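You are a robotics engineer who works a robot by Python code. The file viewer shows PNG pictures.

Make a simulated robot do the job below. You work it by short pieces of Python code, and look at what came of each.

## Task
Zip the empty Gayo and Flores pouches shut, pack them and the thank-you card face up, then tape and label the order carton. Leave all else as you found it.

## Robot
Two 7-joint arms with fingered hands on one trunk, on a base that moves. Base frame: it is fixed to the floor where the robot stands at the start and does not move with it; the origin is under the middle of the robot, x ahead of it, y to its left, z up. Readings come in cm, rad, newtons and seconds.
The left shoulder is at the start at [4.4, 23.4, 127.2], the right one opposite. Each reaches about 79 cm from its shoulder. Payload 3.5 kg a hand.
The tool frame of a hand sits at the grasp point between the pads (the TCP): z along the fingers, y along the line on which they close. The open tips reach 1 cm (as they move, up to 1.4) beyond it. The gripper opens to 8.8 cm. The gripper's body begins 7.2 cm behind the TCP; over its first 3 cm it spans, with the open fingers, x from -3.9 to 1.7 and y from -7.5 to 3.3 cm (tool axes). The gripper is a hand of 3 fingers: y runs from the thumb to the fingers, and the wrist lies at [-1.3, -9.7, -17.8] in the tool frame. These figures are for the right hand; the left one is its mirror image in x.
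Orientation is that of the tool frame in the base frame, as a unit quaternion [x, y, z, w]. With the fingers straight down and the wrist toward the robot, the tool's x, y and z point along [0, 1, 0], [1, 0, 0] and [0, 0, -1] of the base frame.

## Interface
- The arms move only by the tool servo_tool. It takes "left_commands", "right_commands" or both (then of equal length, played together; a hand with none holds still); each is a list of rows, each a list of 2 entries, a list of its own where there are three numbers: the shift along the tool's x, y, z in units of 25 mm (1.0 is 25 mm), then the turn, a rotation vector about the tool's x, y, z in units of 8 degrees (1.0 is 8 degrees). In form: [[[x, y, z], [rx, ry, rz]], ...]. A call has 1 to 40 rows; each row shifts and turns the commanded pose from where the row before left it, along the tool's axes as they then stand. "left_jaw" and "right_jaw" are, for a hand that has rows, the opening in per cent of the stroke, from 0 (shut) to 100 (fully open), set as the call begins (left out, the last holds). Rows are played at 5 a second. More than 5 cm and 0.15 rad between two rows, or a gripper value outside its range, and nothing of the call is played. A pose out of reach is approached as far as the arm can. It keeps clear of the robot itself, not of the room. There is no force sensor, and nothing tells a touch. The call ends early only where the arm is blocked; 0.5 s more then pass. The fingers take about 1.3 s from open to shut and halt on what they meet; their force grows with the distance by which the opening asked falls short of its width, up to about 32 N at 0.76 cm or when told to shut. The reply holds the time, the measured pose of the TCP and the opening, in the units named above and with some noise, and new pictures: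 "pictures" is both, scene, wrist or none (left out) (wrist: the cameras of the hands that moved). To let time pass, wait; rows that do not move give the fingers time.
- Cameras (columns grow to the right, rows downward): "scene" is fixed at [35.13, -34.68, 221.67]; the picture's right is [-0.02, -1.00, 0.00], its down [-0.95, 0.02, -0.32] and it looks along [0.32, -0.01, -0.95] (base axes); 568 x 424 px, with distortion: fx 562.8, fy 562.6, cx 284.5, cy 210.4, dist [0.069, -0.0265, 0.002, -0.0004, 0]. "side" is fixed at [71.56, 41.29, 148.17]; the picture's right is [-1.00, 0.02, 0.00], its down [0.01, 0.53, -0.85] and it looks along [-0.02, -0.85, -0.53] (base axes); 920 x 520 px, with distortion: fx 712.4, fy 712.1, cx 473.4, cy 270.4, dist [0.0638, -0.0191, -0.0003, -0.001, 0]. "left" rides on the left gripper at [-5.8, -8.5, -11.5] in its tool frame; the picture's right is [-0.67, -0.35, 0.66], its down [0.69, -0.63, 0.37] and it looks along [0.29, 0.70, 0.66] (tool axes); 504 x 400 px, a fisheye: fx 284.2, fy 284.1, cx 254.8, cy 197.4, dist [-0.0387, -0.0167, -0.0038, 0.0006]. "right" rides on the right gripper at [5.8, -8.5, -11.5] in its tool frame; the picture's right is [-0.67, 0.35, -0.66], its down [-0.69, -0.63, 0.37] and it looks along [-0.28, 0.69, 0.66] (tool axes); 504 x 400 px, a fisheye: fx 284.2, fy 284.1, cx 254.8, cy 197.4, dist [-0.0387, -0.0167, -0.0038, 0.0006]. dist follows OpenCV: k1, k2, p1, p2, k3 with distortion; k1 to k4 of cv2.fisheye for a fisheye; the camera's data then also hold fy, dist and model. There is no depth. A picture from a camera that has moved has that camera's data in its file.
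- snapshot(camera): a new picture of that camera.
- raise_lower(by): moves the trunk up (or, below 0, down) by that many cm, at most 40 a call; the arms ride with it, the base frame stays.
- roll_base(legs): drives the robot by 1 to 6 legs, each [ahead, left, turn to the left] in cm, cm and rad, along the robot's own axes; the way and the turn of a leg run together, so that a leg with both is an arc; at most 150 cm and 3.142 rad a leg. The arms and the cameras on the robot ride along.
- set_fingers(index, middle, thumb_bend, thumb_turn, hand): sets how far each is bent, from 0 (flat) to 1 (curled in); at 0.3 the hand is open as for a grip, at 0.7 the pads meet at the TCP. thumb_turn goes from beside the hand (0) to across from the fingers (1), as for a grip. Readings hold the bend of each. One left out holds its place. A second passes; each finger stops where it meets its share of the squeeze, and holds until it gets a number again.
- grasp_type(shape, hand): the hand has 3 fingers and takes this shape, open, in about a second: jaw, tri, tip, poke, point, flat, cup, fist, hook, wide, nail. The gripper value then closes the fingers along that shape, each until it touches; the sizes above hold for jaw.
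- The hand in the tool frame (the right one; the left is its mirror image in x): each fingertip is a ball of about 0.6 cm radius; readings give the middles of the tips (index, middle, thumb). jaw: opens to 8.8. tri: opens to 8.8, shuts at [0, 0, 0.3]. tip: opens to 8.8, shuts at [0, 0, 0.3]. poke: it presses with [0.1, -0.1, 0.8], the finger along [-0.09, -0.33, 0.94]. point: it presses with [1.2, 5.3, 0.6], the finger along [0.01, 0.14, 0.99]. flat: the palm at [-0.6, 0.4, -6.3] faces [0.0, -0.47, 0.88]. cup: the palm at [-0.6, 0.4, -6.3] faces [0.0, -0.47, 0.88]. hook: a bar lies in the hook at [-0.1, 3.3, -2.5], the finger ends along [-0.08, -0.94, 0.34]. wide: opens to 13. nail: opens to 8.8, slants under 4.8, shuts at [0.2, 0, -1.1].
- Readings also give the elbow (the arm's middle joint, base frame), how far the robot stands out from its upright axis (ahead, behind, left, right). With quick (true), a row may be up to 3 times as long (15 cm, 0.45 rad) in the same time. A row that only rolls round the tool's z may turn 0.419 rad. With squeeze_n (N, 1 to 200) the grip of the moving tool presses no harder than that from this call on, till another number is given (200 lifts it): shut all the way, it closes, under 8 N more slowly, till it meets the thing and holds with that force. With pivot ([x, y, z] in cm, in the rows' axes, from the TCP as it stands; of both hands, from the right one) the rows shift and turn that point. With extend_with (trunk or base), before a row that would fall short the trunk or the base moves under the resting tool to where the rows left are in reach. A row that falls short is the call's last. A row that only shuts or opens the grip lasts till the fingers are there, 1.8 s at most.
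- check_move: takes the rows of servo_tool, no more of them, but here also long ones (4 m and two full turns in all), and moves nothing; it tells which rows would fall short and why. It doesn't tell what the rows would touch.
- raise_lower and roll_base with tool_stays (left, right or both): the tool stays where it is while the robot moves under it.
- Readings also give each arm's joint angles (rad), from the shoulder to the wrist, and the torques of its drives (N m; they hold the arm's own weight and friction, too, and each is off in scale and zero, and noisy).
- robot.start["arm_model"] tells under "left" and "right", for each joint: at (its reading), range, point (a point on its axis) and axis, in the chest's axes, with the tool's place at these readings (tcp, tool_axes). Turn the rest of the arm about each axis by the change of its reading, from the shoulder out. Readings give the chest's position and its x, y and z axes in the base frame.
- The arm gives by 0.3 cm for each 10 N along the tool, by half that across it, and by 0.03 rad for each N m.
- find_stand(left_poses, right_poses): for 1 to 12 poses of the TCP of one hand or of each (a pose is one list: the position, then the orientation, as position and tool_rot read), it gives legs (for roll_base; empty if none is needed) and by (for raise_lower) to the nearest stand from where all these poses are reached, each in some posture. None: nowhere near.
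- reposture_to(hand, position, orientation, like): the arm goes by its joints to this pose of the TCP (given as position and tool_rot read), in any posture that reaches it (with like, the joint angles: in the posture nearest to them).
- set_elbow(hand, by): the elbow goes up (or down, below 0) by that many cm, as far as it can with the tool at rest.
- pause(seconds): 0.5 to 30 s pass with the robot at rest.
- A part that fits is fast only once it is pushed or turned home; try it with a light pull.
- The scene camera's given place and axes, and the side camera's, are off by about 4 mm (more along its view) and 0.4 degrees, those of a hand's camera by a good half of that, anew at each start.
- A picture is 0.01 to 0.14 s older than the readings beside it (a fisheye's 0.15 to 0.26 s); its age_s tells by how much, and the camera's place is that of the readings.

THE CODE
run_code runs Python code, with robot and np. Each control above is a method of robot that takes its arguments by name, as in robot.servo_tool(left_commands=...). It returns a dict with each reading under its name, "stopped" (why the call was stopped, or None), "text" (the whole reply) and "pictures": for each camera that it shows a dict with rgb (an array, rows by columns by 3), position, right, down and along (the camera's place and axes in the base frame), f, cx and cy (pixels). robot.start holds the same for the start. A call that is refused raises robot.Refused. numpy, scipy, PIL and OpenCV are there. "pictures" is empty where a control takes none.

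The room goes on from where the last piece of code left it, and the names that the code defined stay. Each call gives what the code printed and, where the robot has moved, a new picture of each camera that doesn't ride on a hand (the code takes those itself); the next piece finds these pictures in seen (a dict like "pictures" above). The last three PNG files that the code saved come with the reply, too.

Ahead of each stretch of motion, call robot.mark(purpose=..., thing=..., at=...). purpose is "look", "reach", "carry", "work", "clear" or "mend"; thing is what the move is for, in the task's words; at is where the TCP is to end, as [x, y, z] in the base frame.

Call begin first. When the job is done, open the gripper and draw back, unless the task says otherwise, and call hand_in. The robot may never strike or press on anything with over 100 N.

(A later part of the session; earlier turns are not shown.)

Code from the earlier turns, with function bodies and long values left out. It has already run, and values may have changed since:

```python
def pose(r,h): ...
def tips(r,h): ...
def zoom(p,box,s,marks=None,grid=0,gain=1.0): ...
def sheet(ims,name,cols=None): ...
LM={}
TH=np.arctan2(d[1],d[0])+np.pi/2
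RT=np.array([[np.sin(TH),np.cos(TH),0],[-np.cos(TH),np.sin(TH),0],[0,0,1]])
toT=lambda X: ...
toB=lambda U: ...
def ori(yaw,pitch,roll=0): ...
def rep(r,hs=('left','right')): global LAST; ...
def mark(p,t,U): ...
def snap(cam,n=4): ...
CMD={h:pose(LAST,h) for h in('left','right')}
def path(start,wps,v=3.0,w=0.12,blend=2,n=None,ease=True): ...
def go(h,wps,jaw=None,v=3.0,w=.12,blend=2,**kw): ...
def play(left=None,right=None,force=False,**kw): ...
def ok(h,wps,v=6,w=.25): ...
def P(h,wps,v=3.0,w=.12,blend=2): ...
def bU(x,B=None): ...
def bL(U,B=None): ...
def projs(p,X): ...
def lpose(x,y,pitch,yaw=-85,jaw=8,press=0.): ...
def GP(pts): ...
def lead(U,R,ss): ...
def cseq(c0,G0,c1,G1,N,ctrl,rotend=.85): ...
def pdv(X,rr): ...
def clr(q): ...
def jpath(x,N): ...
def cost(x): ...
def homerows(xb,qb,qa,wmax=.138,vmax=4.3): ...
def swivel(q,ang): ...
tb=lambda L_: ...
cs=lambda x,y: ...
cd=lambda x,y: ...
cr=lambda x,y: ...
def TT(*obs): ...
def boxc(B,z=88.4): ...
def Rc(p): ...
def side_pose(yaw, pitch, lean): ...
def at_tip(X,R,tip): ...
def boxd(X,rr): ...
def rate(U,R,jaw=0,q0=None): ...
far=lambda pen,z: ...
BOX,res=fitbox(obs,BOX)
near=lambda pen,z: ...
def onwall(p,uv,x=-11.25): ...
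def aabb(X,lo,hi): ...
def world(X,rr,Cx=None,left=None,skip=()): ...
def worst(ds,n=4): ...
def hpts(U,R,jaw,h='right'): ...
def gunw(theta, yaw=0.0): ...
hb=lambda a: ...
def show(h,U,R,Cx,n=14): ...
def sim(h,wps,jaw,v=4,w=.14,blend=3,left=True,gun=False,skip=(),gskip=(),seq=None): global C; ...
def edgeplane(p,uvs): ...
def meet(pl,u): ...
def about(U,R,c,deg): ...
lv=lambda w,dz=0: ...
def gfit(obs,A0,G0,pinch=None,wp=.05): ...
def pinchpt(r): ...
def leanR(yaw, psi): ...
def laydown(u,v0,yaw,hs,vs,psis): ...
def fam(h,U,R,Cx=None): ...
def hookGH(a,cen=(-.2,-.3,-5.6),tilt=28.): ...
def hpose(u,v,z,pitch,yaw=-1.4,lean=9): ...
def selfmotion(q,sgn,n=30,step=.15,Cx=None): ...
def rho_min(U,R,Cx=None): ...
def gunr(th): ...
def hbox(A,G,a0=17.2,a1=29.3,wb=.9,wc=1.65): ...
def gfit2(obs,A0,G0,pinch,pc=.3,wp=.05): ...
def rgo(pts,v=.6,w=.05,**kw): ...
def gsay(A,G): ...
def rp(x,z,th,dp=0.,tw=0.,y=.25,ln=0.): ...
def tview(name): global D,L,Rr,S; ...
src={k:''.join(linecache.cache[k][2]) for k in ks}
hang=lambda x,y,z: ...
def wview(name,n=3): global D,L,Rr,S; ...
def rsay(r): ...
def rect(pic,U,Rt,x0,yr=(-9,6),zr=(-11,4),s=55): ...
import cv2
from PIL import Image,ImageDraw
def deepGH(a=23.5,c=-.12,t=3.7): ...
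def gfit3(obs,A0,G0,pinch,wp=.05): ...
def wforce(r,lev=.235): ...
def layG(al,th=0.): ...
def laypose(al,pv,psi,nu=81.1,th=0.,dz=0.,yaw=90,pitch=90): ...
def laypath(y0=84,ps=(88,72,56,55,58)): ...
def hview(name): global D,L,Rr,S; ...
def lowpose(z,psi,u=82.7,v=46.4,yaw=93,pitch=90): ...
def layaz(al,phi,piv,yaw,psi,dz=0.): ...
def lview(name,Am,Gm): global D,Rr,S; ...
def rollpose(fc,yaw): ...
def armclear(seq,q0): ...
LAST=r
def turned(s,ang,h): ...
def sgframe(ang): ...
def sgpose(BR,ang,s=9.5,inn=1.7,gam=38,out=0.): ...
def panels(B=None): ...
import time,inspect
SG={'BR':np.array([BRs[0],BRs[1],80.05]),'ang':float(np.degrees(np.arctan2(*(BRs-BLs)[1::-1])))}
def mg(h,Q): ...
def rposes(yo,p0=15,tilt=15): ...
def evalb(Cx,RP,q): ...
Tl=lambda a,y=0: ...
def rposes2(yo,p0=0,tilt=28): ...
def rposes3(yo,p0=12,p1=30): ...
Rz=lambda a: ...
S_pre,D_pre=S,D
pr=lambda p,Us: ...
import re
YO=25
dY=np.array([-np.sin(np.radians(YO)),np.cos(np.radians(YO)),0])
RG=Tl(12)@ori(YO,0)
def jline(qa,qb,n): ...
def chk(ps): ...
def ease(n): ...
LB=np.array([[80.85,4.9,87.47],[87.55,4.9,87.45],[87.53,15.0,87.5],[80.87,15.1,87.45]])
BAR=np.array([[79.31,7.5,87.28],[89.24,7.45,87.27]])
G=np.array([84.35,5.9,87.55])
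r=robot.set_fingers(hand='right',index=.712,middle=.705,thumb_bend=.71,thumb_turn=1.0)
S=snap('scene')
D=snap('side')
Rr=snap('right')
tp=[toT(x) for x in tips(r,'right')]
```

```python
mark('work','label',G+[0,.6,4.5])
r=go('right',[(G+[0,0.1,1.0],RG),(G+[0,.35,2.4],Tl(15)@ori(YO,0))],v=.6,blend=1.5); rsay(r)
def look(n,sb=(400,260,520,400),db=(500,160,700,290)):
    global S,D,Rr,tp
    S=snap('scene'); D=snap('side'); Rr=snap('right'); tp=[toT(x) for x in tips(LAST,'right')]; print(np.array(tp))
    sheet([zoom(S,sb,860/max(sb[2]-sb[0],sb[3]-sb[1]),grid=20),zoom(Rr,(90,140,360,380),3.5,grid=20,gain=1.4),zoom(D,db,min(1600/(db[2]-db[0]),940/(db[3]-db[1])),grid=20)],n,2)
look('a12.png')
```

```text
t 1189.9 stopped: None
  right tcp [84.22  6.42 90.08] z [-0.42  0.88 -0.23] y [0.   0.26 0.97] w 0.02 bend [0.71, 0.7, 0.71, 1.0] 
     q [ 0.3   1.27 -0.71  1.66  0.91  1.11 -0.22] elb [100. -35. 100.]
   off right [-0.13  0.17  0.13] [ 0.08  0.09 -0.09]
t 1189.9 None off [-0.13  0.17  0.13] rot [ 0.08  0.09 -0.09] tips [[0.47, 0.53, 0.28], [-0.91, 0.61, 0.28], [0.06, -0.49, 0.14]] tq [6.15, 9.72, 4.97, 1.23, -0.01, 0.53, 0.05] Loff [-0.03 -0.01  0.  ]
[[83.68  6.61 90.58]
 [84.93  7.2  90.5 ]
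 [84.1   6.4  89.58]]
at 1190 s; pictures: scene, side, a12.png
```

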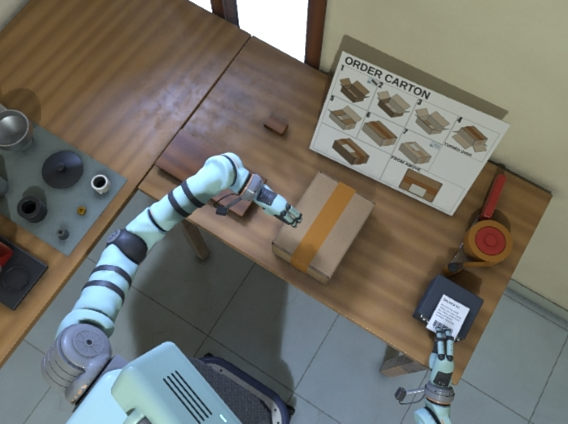

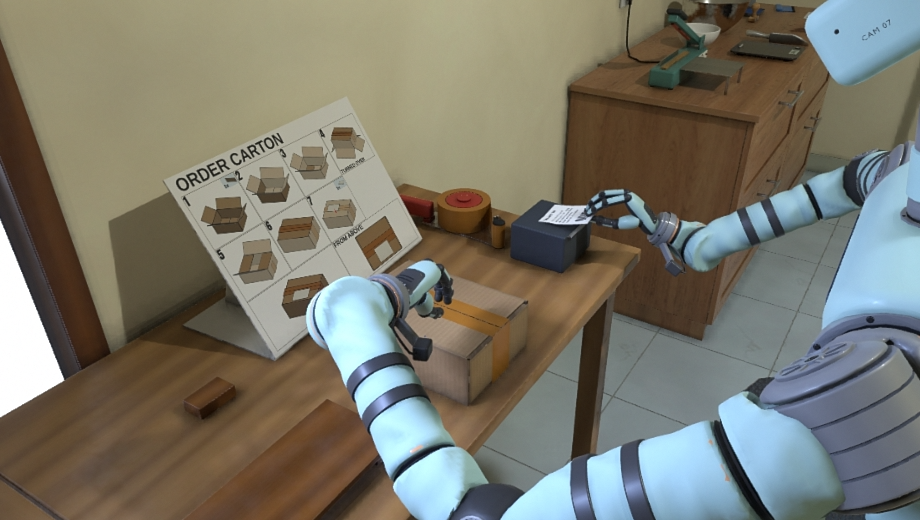

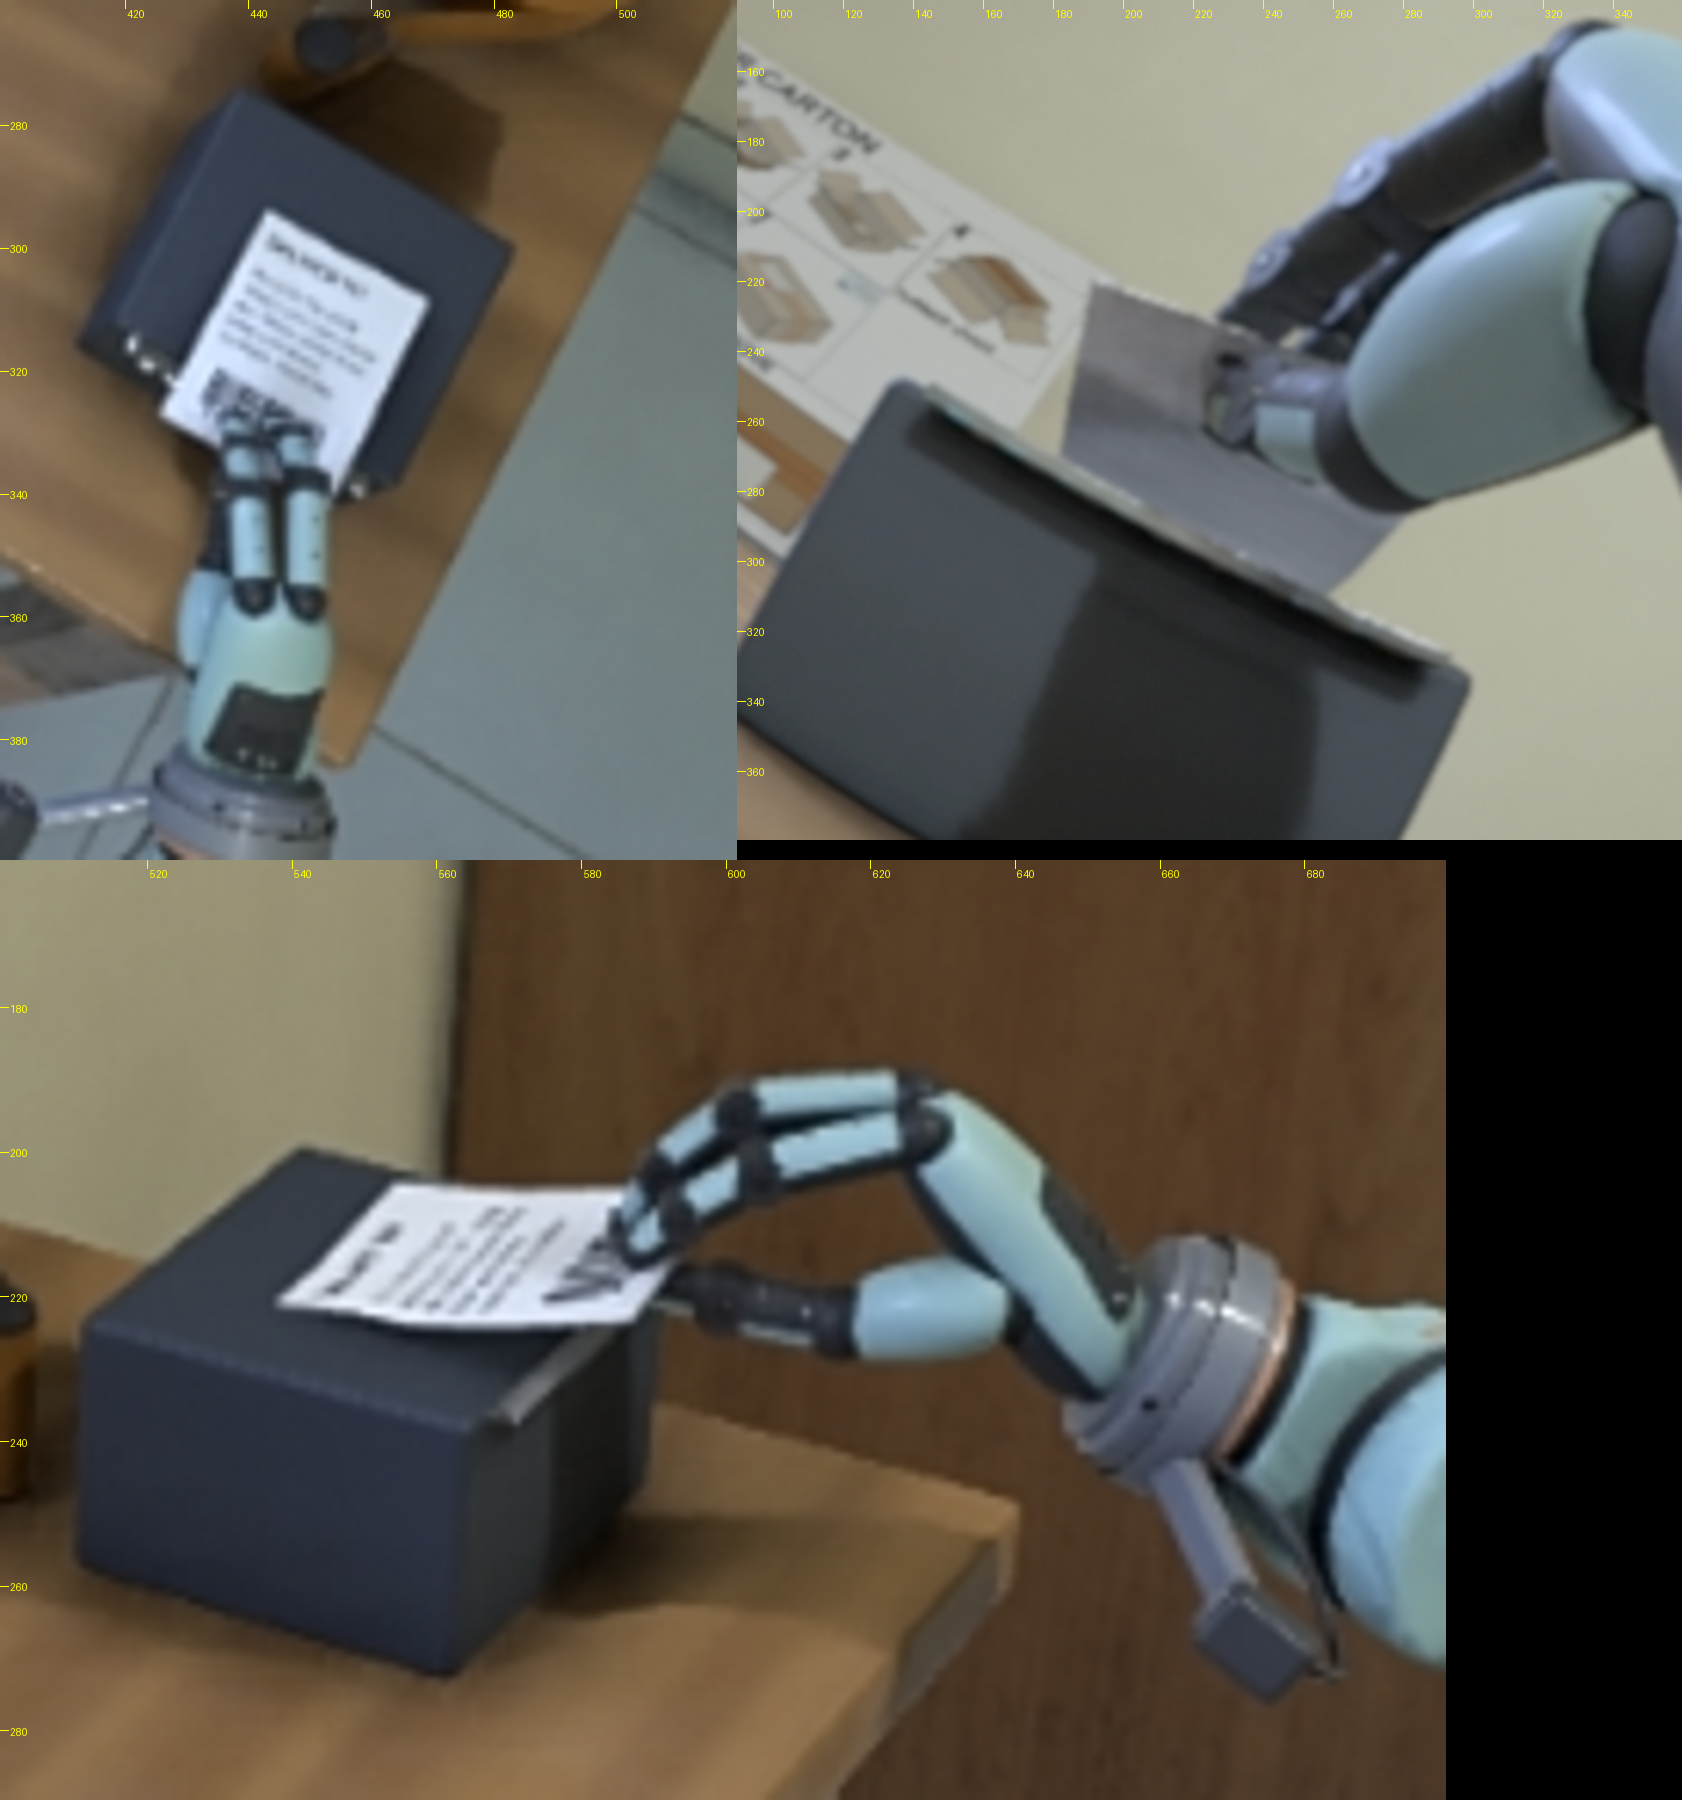

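```python
Ph=bU([-4.05,-4.0,95.3],BOX); print(Ph)
RP_=Tl(28,-.7)@ori(YO,0)
wps=[(G+[-.3,.6,6.0],Tl(17)@ori(YO,0),1.6),(np.array([72,8,96.]),Tl(21)@ori(YO,0)),(Ph,RP_)]
print(ok('right',wps)); sim('right',wps,2,v=2.6)
mark('carry','label',bU([-4.05,-4.0,90.6],BOX))
r=go('right',wps,v=2.6,blend=3); rsay(r)
look('a13.png',(270,170,400,310),(400,220,620,380))
```

```text
[52.34 11.24 95.3 ]
(True, [1, 4, 8], 'every row is in reach')
rows 18 err 0.00 margin [1.44 1.12 1.6  0.47 0.81 1.75 1.43] end q [ 0.84  0.72 -0.96  1.94  2.05  1.   -1.57] max dq 0.15
 hand [('label', (0.4, 9, 0)), ('disp', (2.0, 2, 0)), ('box', (5.0, 9, 16)), ('table', (6.2, 14, 0))]
 arm [('table', (7.8, 8, 0)), ('box', (8.7, 8, 17)), ('label', (11.0, 8, 8))]
t 1194.4 stopped: None
  right tcp [52.18 11.44 95.44] z [-0.41  0.81 -0.42] y [0.01 0.47 0.88] w 0.02 bend [0.72, 0.71, 0.7, 1.0] 
     q [ 0.81  0.68 -0.91  1.93  2.07  0.96 -1.61] elb [ 86. -21.  92.]
   off right [-0.16  0.2   0.14] [-0.01  0.37 -0.13]
t 1194.4 None off [-0.16  0.2   0.14] rot [-0.01  0.37 -0.13] tips [[0.53, 0.27, 0.26], [-0.91, 0.41, 0.27], [0.21, -0.69, 0.35]] tq [9.85, 3.82, 4.85, 3.05, -0.36, -0.12, 0.06] Loff [ 0.04  0.01 -0.05]
[[51.6  11.58 95.68]
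 [52.91 12.18 95.5 ]
 [51.84 11.32 94.73]]
at 1194 s; pictures: scene, side, a13.png
```

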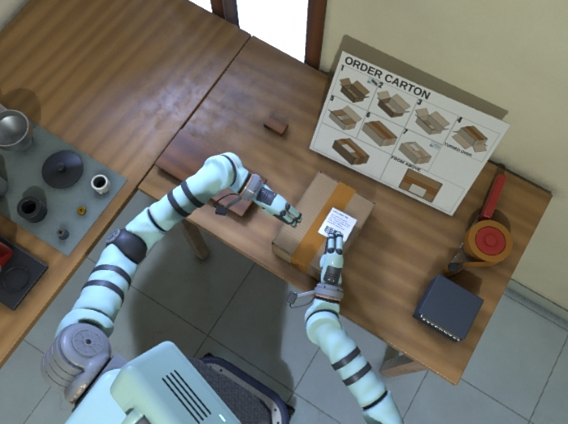

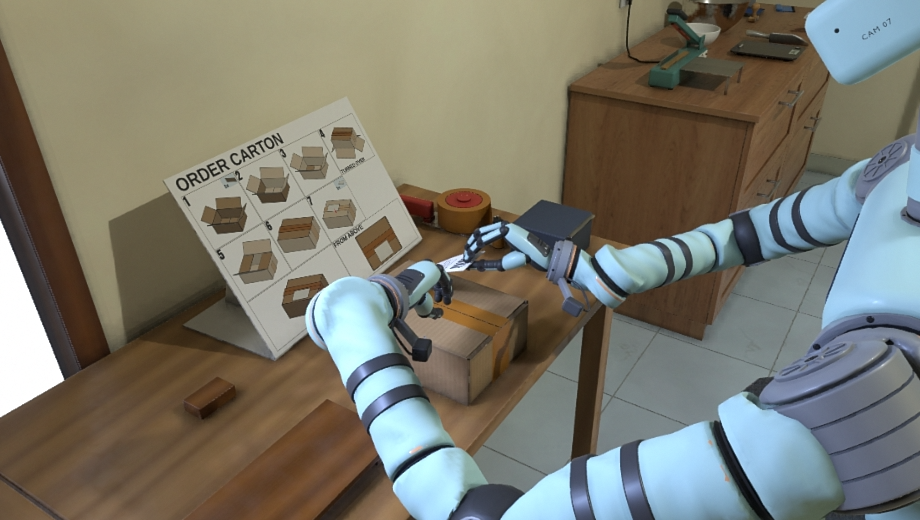

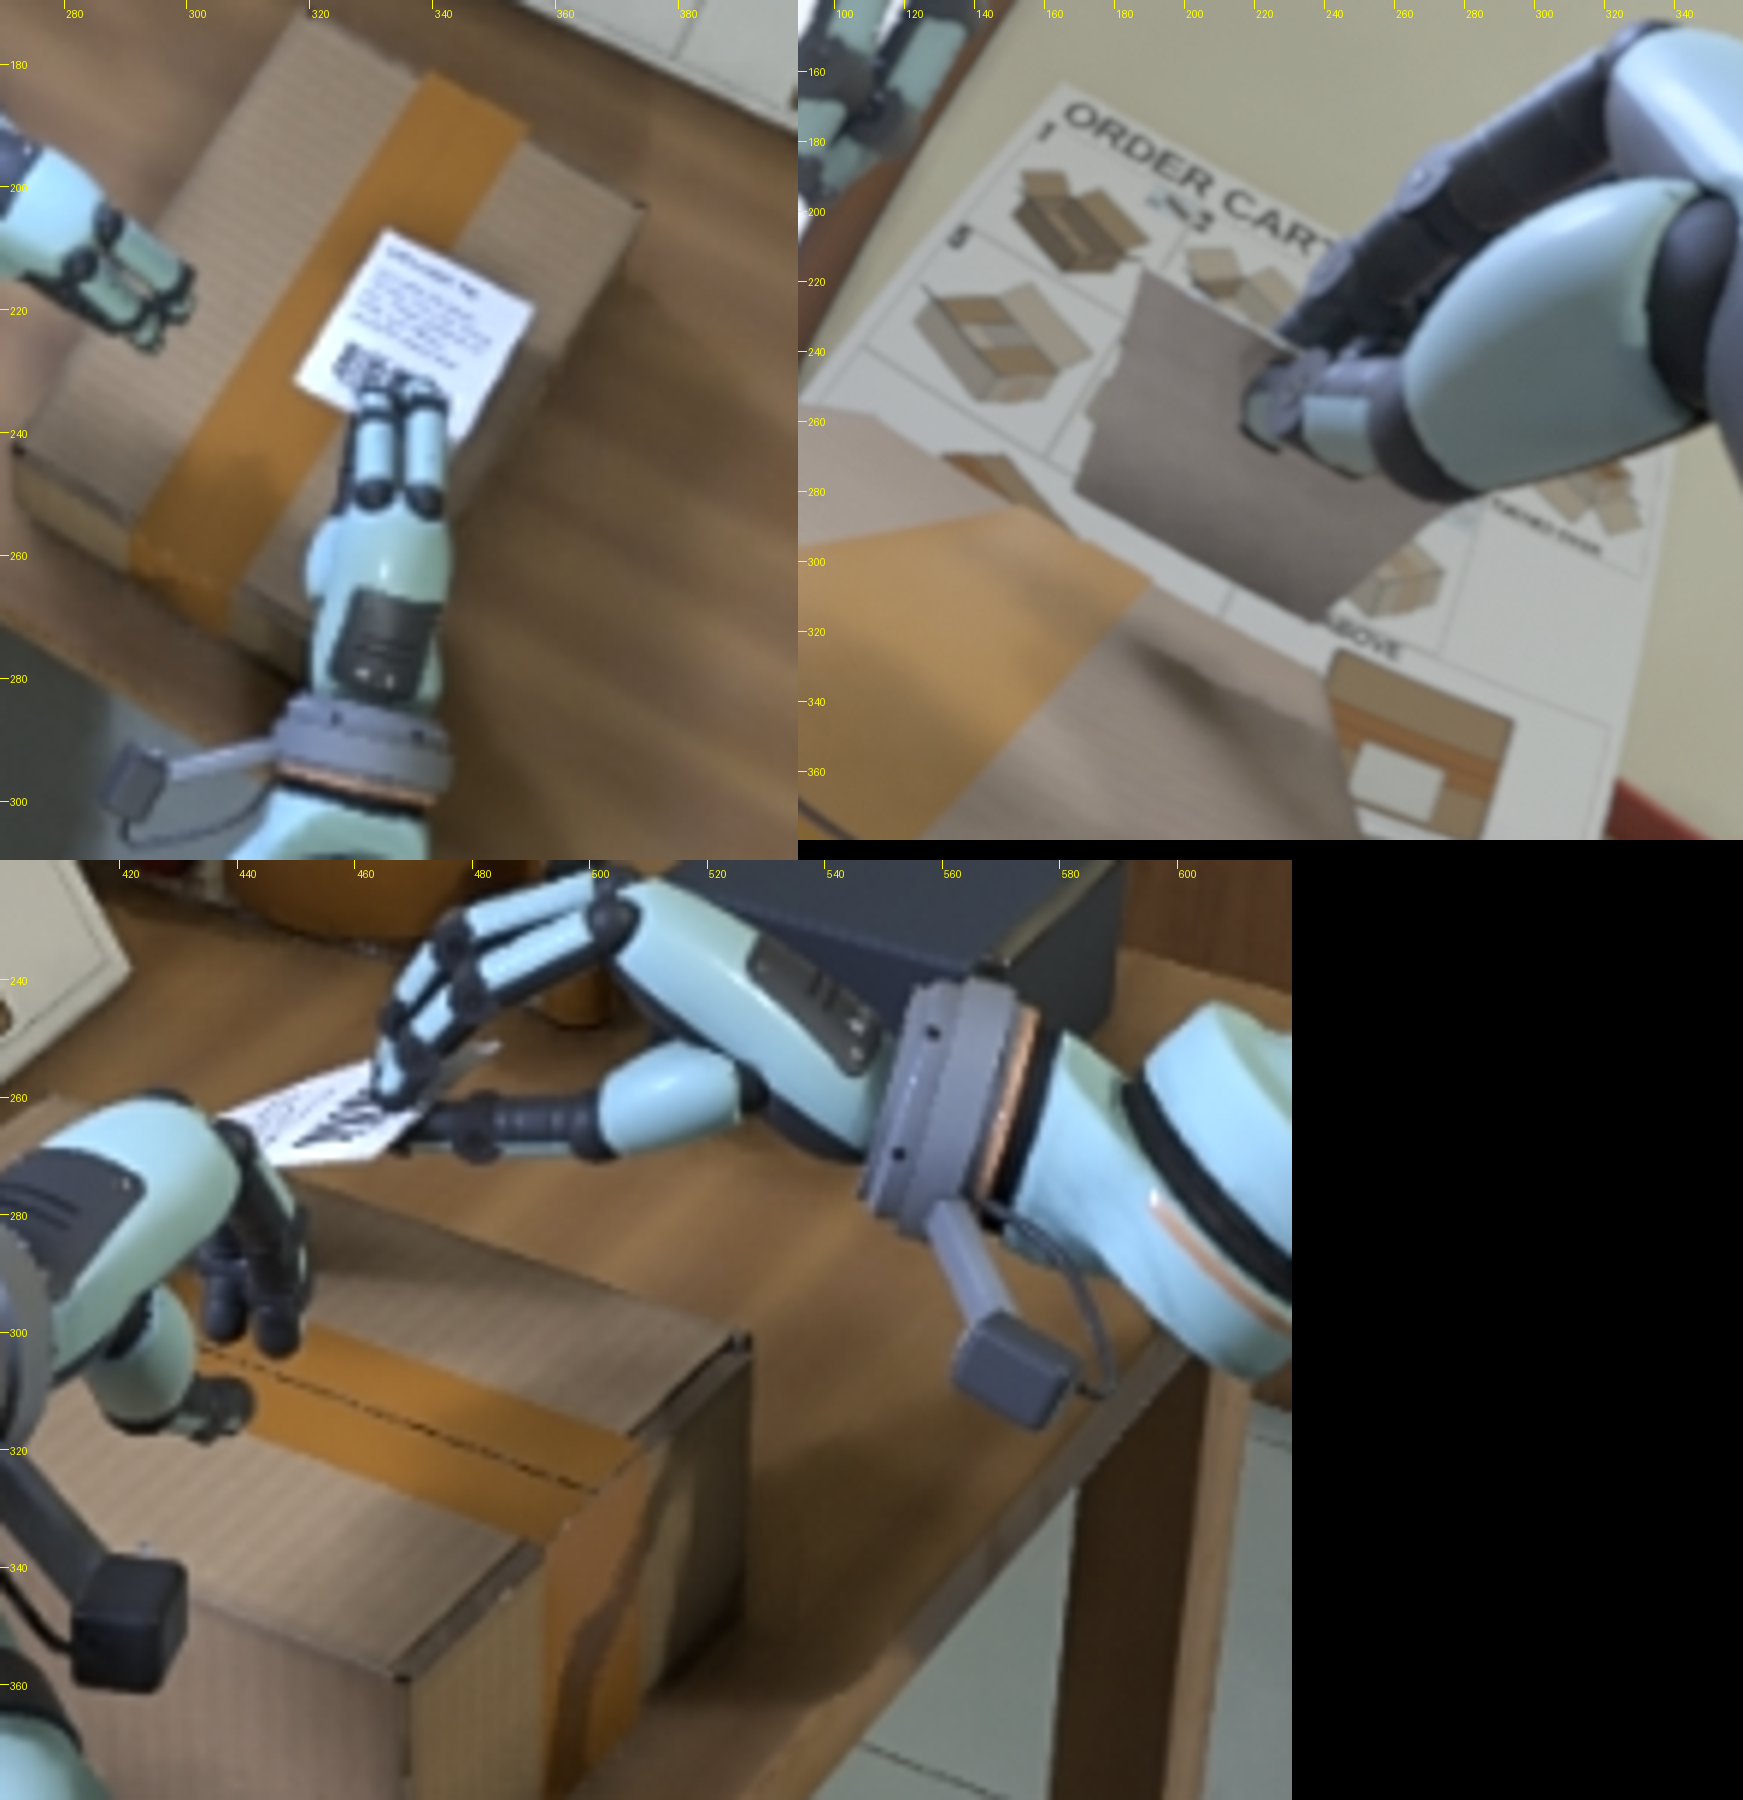

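```python
cs={'farL':TT((S,(332.3,206.6)),(Rr,(168.6,279.2))),'farR':TT((S,(356.6,219.6)),(Rr,(236.4,317.8))),'nearL':TT((S,(317.2,231.2)),(Rr,(188.4,216.1)),(D,(463.8,270.2))),'nearR':TT((S,(343.5,243.0)),(D,(484.8,250.6)))}
for k,(X,e) in cs.items(): print(k,X,e,'local',bL(X).round(2))
print(np.linalg.norm(cs['farL'][0]-cs['nearL'][0]),np.linalg.norm(cs['farL'][0]-cs['farR'][0]))
# the sign's FROM ABOVE picture, rectified
w_,e_,nb_=sgframe(SG['ang']); O=SG['BR']
def rsign(p,s=60):
    a=np.array([O-16*w_+10*e_,O-2*w_+10*e_,O-16*w_+0*e_,O-2*w_+0*e_]); g=np.float32(projs(p,a)); M=cv2.getPerspectiveTransform(np.float32([[0,0],[14*s,0],[0,10*s],[14*s,10*s]]),g)
    return Image.fromarray(cv2.warpPerspective(np.clip(p['rgb']*1.3,0,255).astype(np.uint8),M,(14*s,10*s),flags=cv2.INTER_CUBIC|cv2.WARP_INVERSE_MAP))
sheet([rsign(D_pre),rsign(S_pre)],'a14.png',2)
```

```text
farL [48.3  19.24 90.72] [0.0, 0.0] local [ 3.9   0.14 90.72]
farR [54.83 19.58 90.45] [0.8, 2.1] local [ 4.32 -6.39 90.45]
nearL [48.91 10.49 95.31] [0.5, 2.7, 1.4] local [-4.84 -0.57 95.31]
nearR [55.52 11.11 95.29] [0.9, 1.5] local [-4.14 -7.18 95.29]
9.899631306265906 6.544417468346592
at 1194 s; pictures: a14.png
```

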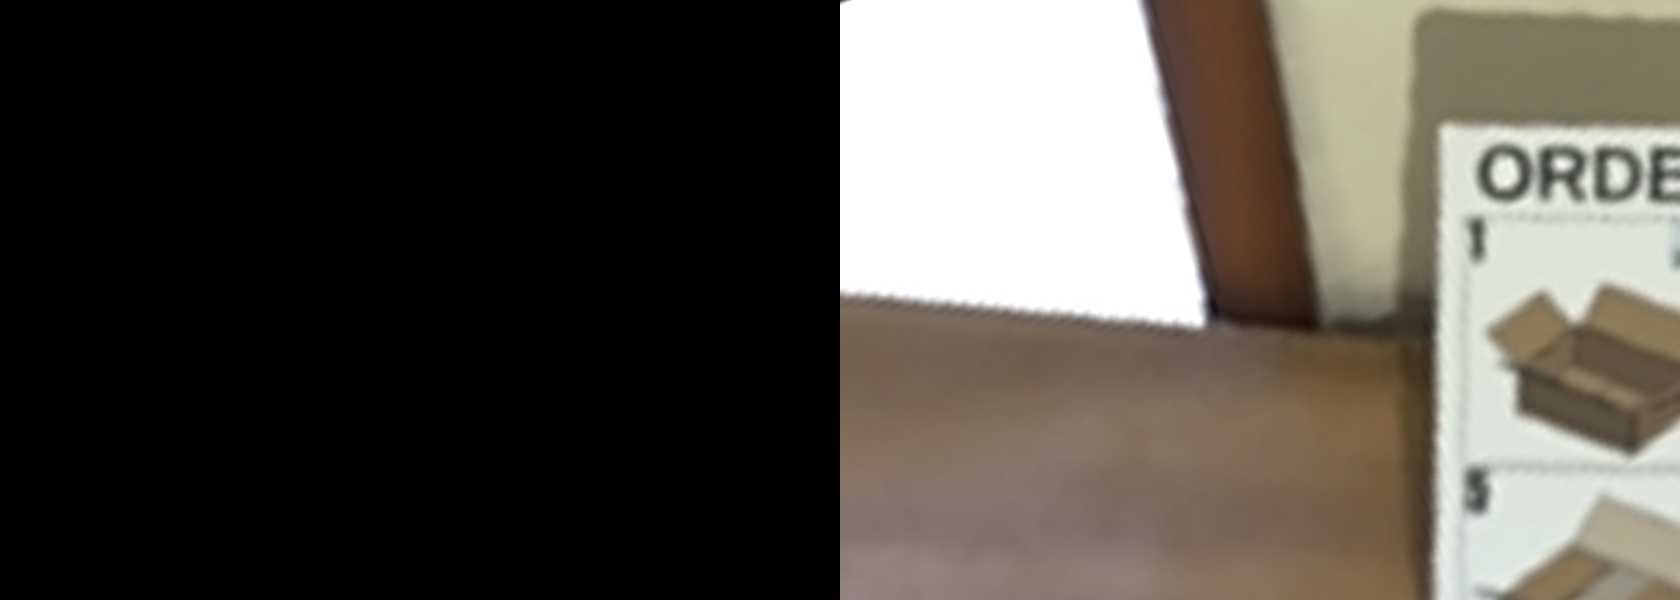

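```python
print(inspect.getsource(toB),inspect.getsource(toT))
for k in sorted(src,key=lambda s:int(s[4:]) if s[4:].isdigit() else 0):
    for l in src[k].split('\n'):
        if re.search(r"(^|[ ;,])O\s*=",l): print(k,l[:220])
print(O,RT,TH)
```

```text
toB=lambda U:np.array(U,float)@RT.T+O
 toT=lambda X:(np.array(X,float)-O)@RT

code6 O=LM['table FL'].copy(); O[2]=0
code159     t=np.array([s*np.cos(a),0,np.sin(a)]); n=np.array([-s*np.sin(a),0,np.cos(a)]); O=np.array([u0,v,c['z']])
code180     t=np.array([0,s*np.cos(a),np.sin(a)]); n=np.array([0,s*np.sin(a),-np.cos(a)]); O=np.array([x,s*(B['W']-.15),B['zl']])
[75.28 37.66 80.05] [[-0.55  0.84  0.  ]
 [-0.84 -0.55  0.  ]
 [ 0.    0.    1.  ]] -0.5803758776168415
at 1194 s; pictures: none, as the robot has not moved
```

```python
O=LM['table FL'].copy(); O[2]=0; print(O)
print('right tcp now',toT(pose(LAST,'right')[0]),'(was 52.18 11.44 95.44)','start stand',toT(np.zeros(3)),'(was 51.34 -73.23)')
def rsign(p,s=60):
    Q0=SG['BR']; a=np.array([Q0-16*w_+10*e_,Q0-2*w_+10*e_,Q0-16*w_+0*e_,Q0-2*w_+0*e_]); g=np.float32(projs(p,a)); M=cv2.getPerspectiveTransform(np.float32([[0,0],[14*s,0],[0,10*s],[14*s,10*s]]),g)
    return Image.fromarray(cv2.warpPerspective(np.clip(p['rgb']*1.3,0,255).astype(np.uint8),M,(14*s,10*s),flags=cv2.INTER_CUBIC|cv2.WARP_INVERSE_MAP))
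sheet([rsign(D_pre),rsign(S_pre)],'a15.png',2)
```

```text
[89.54  2.72  0.  ]
right tcp now [52.21 11.28 95.44] (was 52.18 11.44 95.44) start stand [ 51.37 -73.39   0.  ] (was 51.34 -73.23)
at 1194 s; pictures: a15.png
```

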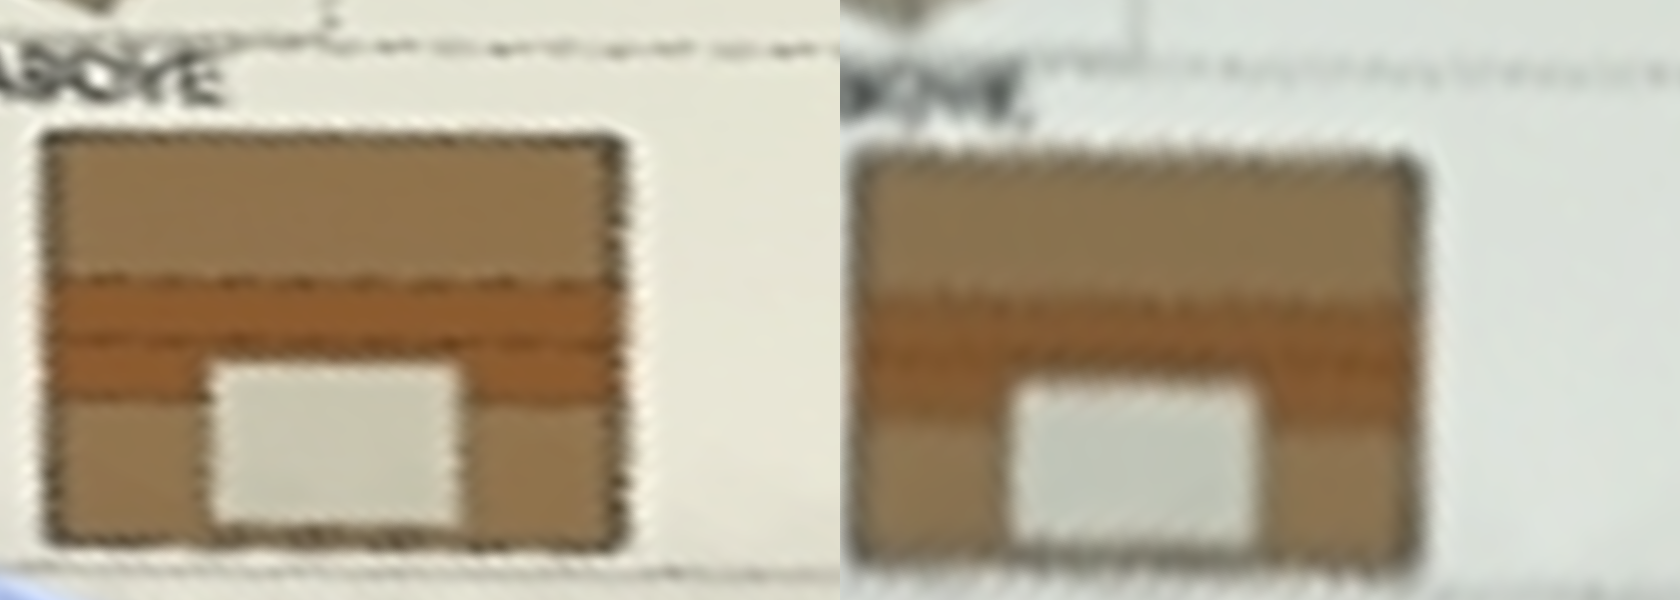

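```python
O=-RT@np.array([51.34,-73.23,0.]); print(O,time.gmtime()[3:6])
print('right tcp now',toT(pose(LAST,'right')[0]),'cmd',toT(CMD['right'][0]),'Ph',Ph,'left',toT(pose(LAST,'left')[0]),LAST['time_s'])
S=snap('scene',10); D=snap('side',10); Rr=snap('right',10); L=snap('left',6)
Xs=np.array([cs[k][0] for k in ('nearL','nearR','farR','farL')])
sheet([zoom(S,(300,190,375,260),11,marks=pr(S,Xs),grid=10),zoom(Rr,(140,190,300,340),5.2,marks=pr(Rr,Xs),grid=20,gain=1.3),zoom(L,(0,0,504,400),1.7,marks=pr(L,Xs),grid=40),zoom(D,(420,230,510,300),9,marks=pr(D,Xs),grid=10)],'a16.png',2)
```

```text
[89.39  2.78  0.  ] (13, 17, 22)
right tcp now [52.18 11.44 95.44] cmd [52.34 11.24 95.3 ] Ph [52.34 11.24 95.3 ] left [42.28  9.75 93.76] 1194.4
at 1194 s; pictures: a16.png
```

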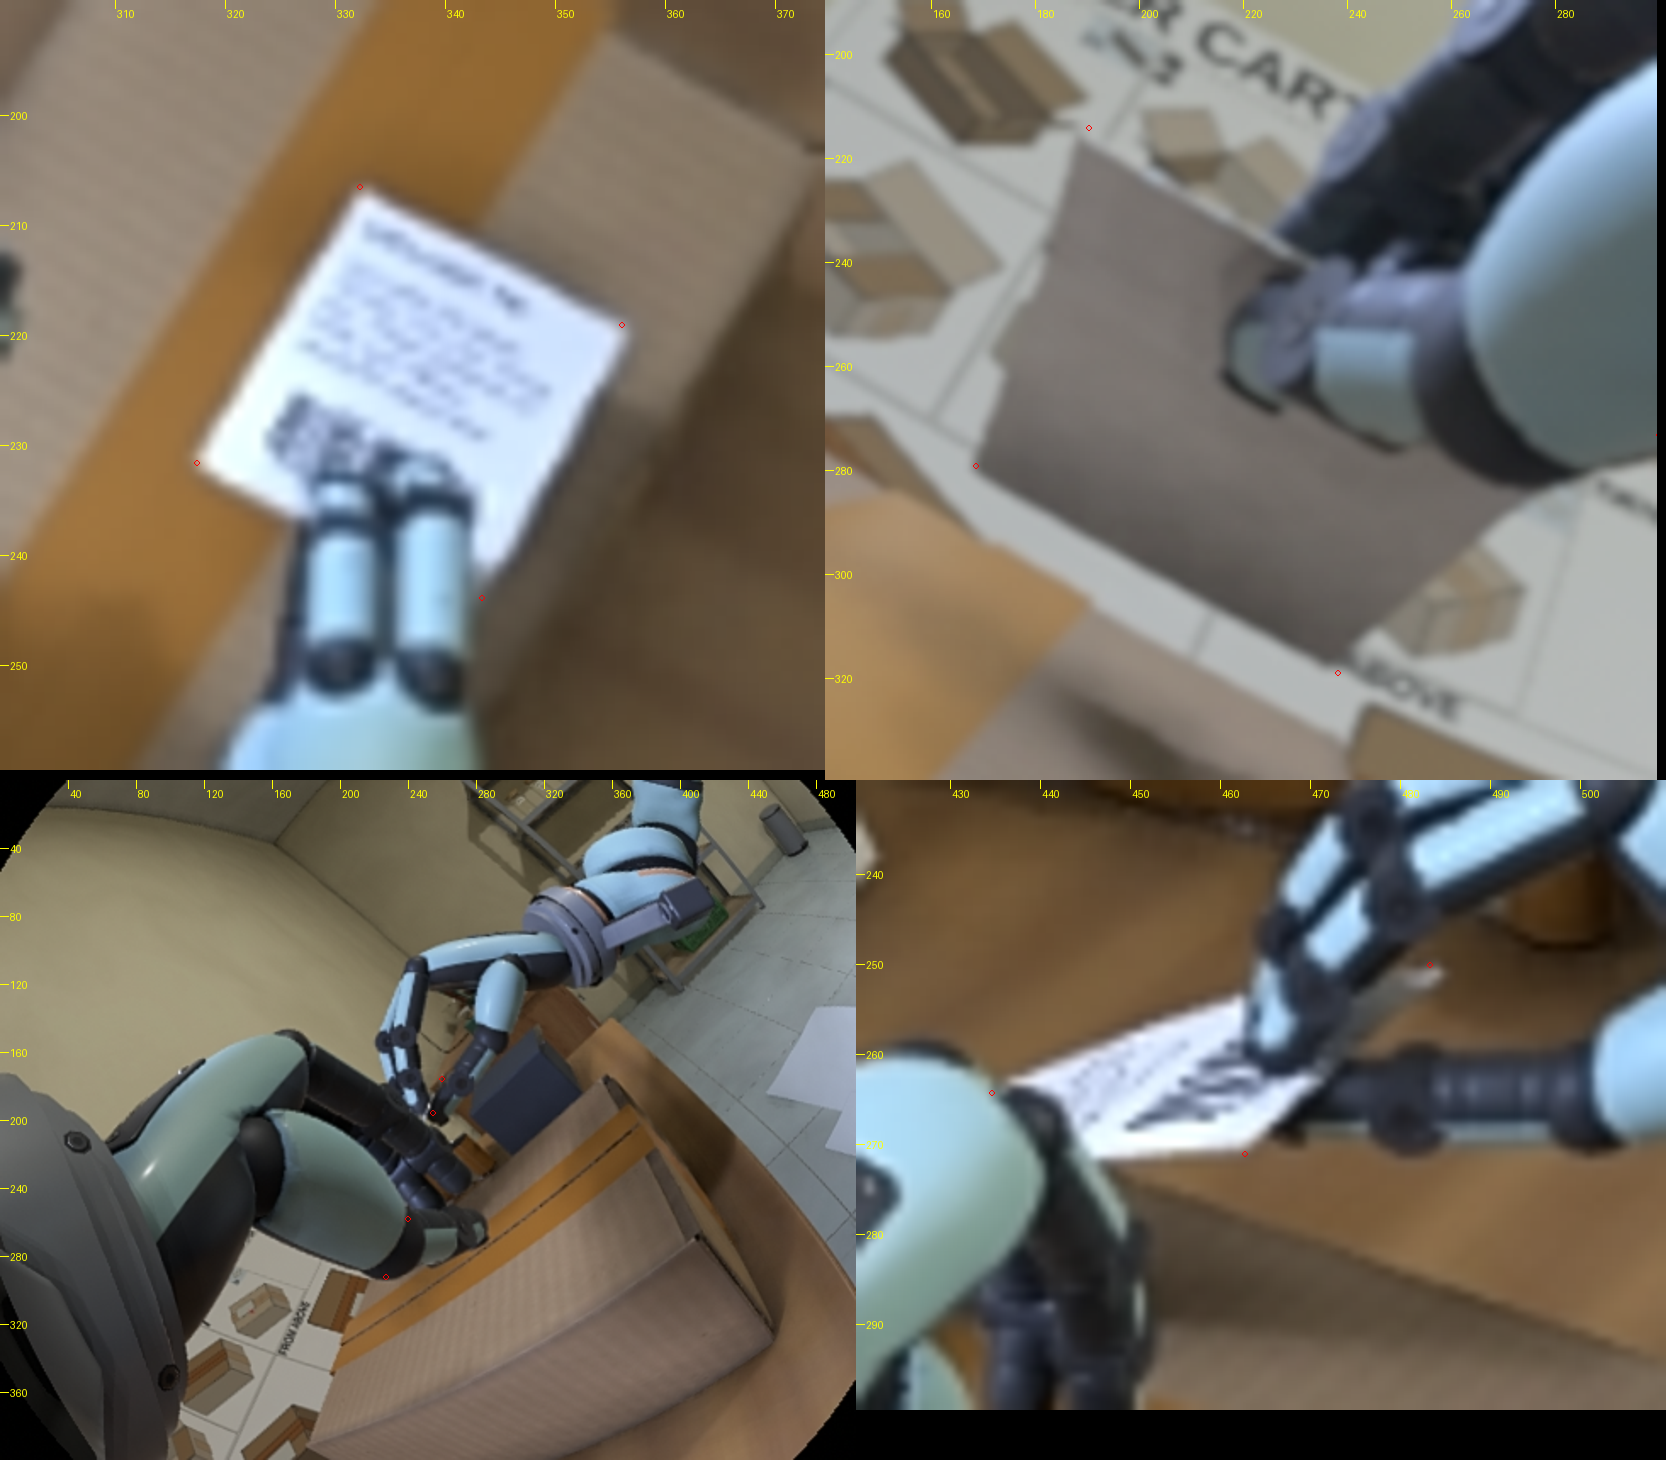

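```python
RP2=Rz(-4.8)@RP_
P1=bU([-3.11,-4.14,93.8],BOX)
Ul,Rl=lpose(3.2,1.8,55,yaw=-72,press=-3.6)
print(ok('right',[(P1,RP2),(bU([-4.27,-4.14,90.6],BOX),RP2),(bU([-9,-6,91.5],BOX),RP2)]),ok('left',[(Ul,Rl),lpose(3.2,-4,55,yaw=-72)]))
sim('left',[(Ul,Rl)],8)
pl=P('left',[(Ul,Rl)],v=2.2,w=.08); prr=path(CMD['right'],[(toB(P1),RP2)],n=len(pl))
r=play(left=pl,right=prr); rsay(r)
S=snap('scene',10); D=snap('side',10); Rr=snap('right',10)
TG=np.array([bU([sx*5.08,-4+sy*3.33,88.48],BOX) for sx,sy in((1,1),(1,-1),(-1,-1),(-1,1))])
sheet([zoom(S,(300,190,375,260),11,marks=pr(S,TG),grid=10),zoom(Rr,(140,190,300,340),5.2,marks=pr(Rr,TG),grid=20,gain=1.3),zoom(D,(400,220,620,350),7,marks=pr(D,TG),grid=10)],'a17.png',2)
```

```text
(True, [1, 2, 3], 'every row is in reach') (True, [2, 4], 'every row is in reach')
rows 6 err 0.00 margin [1.84 0.71 2.22 0.97 0.64 1.43 2.32] end q [ 1.13  0.31 -0.22  1.    1.88 -1.27 -0.69] max dq 0.1
 hand [('box', (3.7, 2, 4)), ('left', (4.8, 3, 2)), ('table', (12.2, 2, 4)), ('shelf', (14.1, 17, 2))]
 arm [('box', (13.2, 8, 5)), ('shelf', (13.5, 5, 3)), ('table', (14.4, 4, 1))]
t 1196.9 stopped: None
  left tcp [47.09 18.77 93.47] z [ 0.54  0.18 -0.82] y [0.78 0.25 0.57] w 0.72 bend [0.67, 0.67, 0.66, 1.0] 
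     q [ 1.14  0.39 -0.35  1.03  1.98 -1.18 -0.71] elb [ 20. -13.  98.]
  right tcp [52.4  12.27 93.92] z [-0.35  0.83 -0.43] y [0.05 0.47 0.88] w 0.02 bend [0.72, 0.71, 0.7, 1.0] 
     q [ 0.79  0.61 -0.91  1.88  2.    1.03 -1.65] elb [ 85. -21.  91.]
   off left [-0.12  0.03 -0.02] [0.3  0.14 0.05]
   off right [-0.1   0.09  0.12] [-0.23  0.08  0.12]
t 1196.9 None off [-0.1   0.09  0.12] rot [-0.23  0.08  0.12] tips [[0.53, 0.27, 0.26], [-0.91, 0.41, 0.27], [0.21, -0.69, 0.35]] tq [10.38, 3.05, 4.43, 3.51, -0.34, -0.1, 0.02] Loff [-0.12  0.03 -0.02]
at 1197 s; pictures: scene, side, a17.png
```

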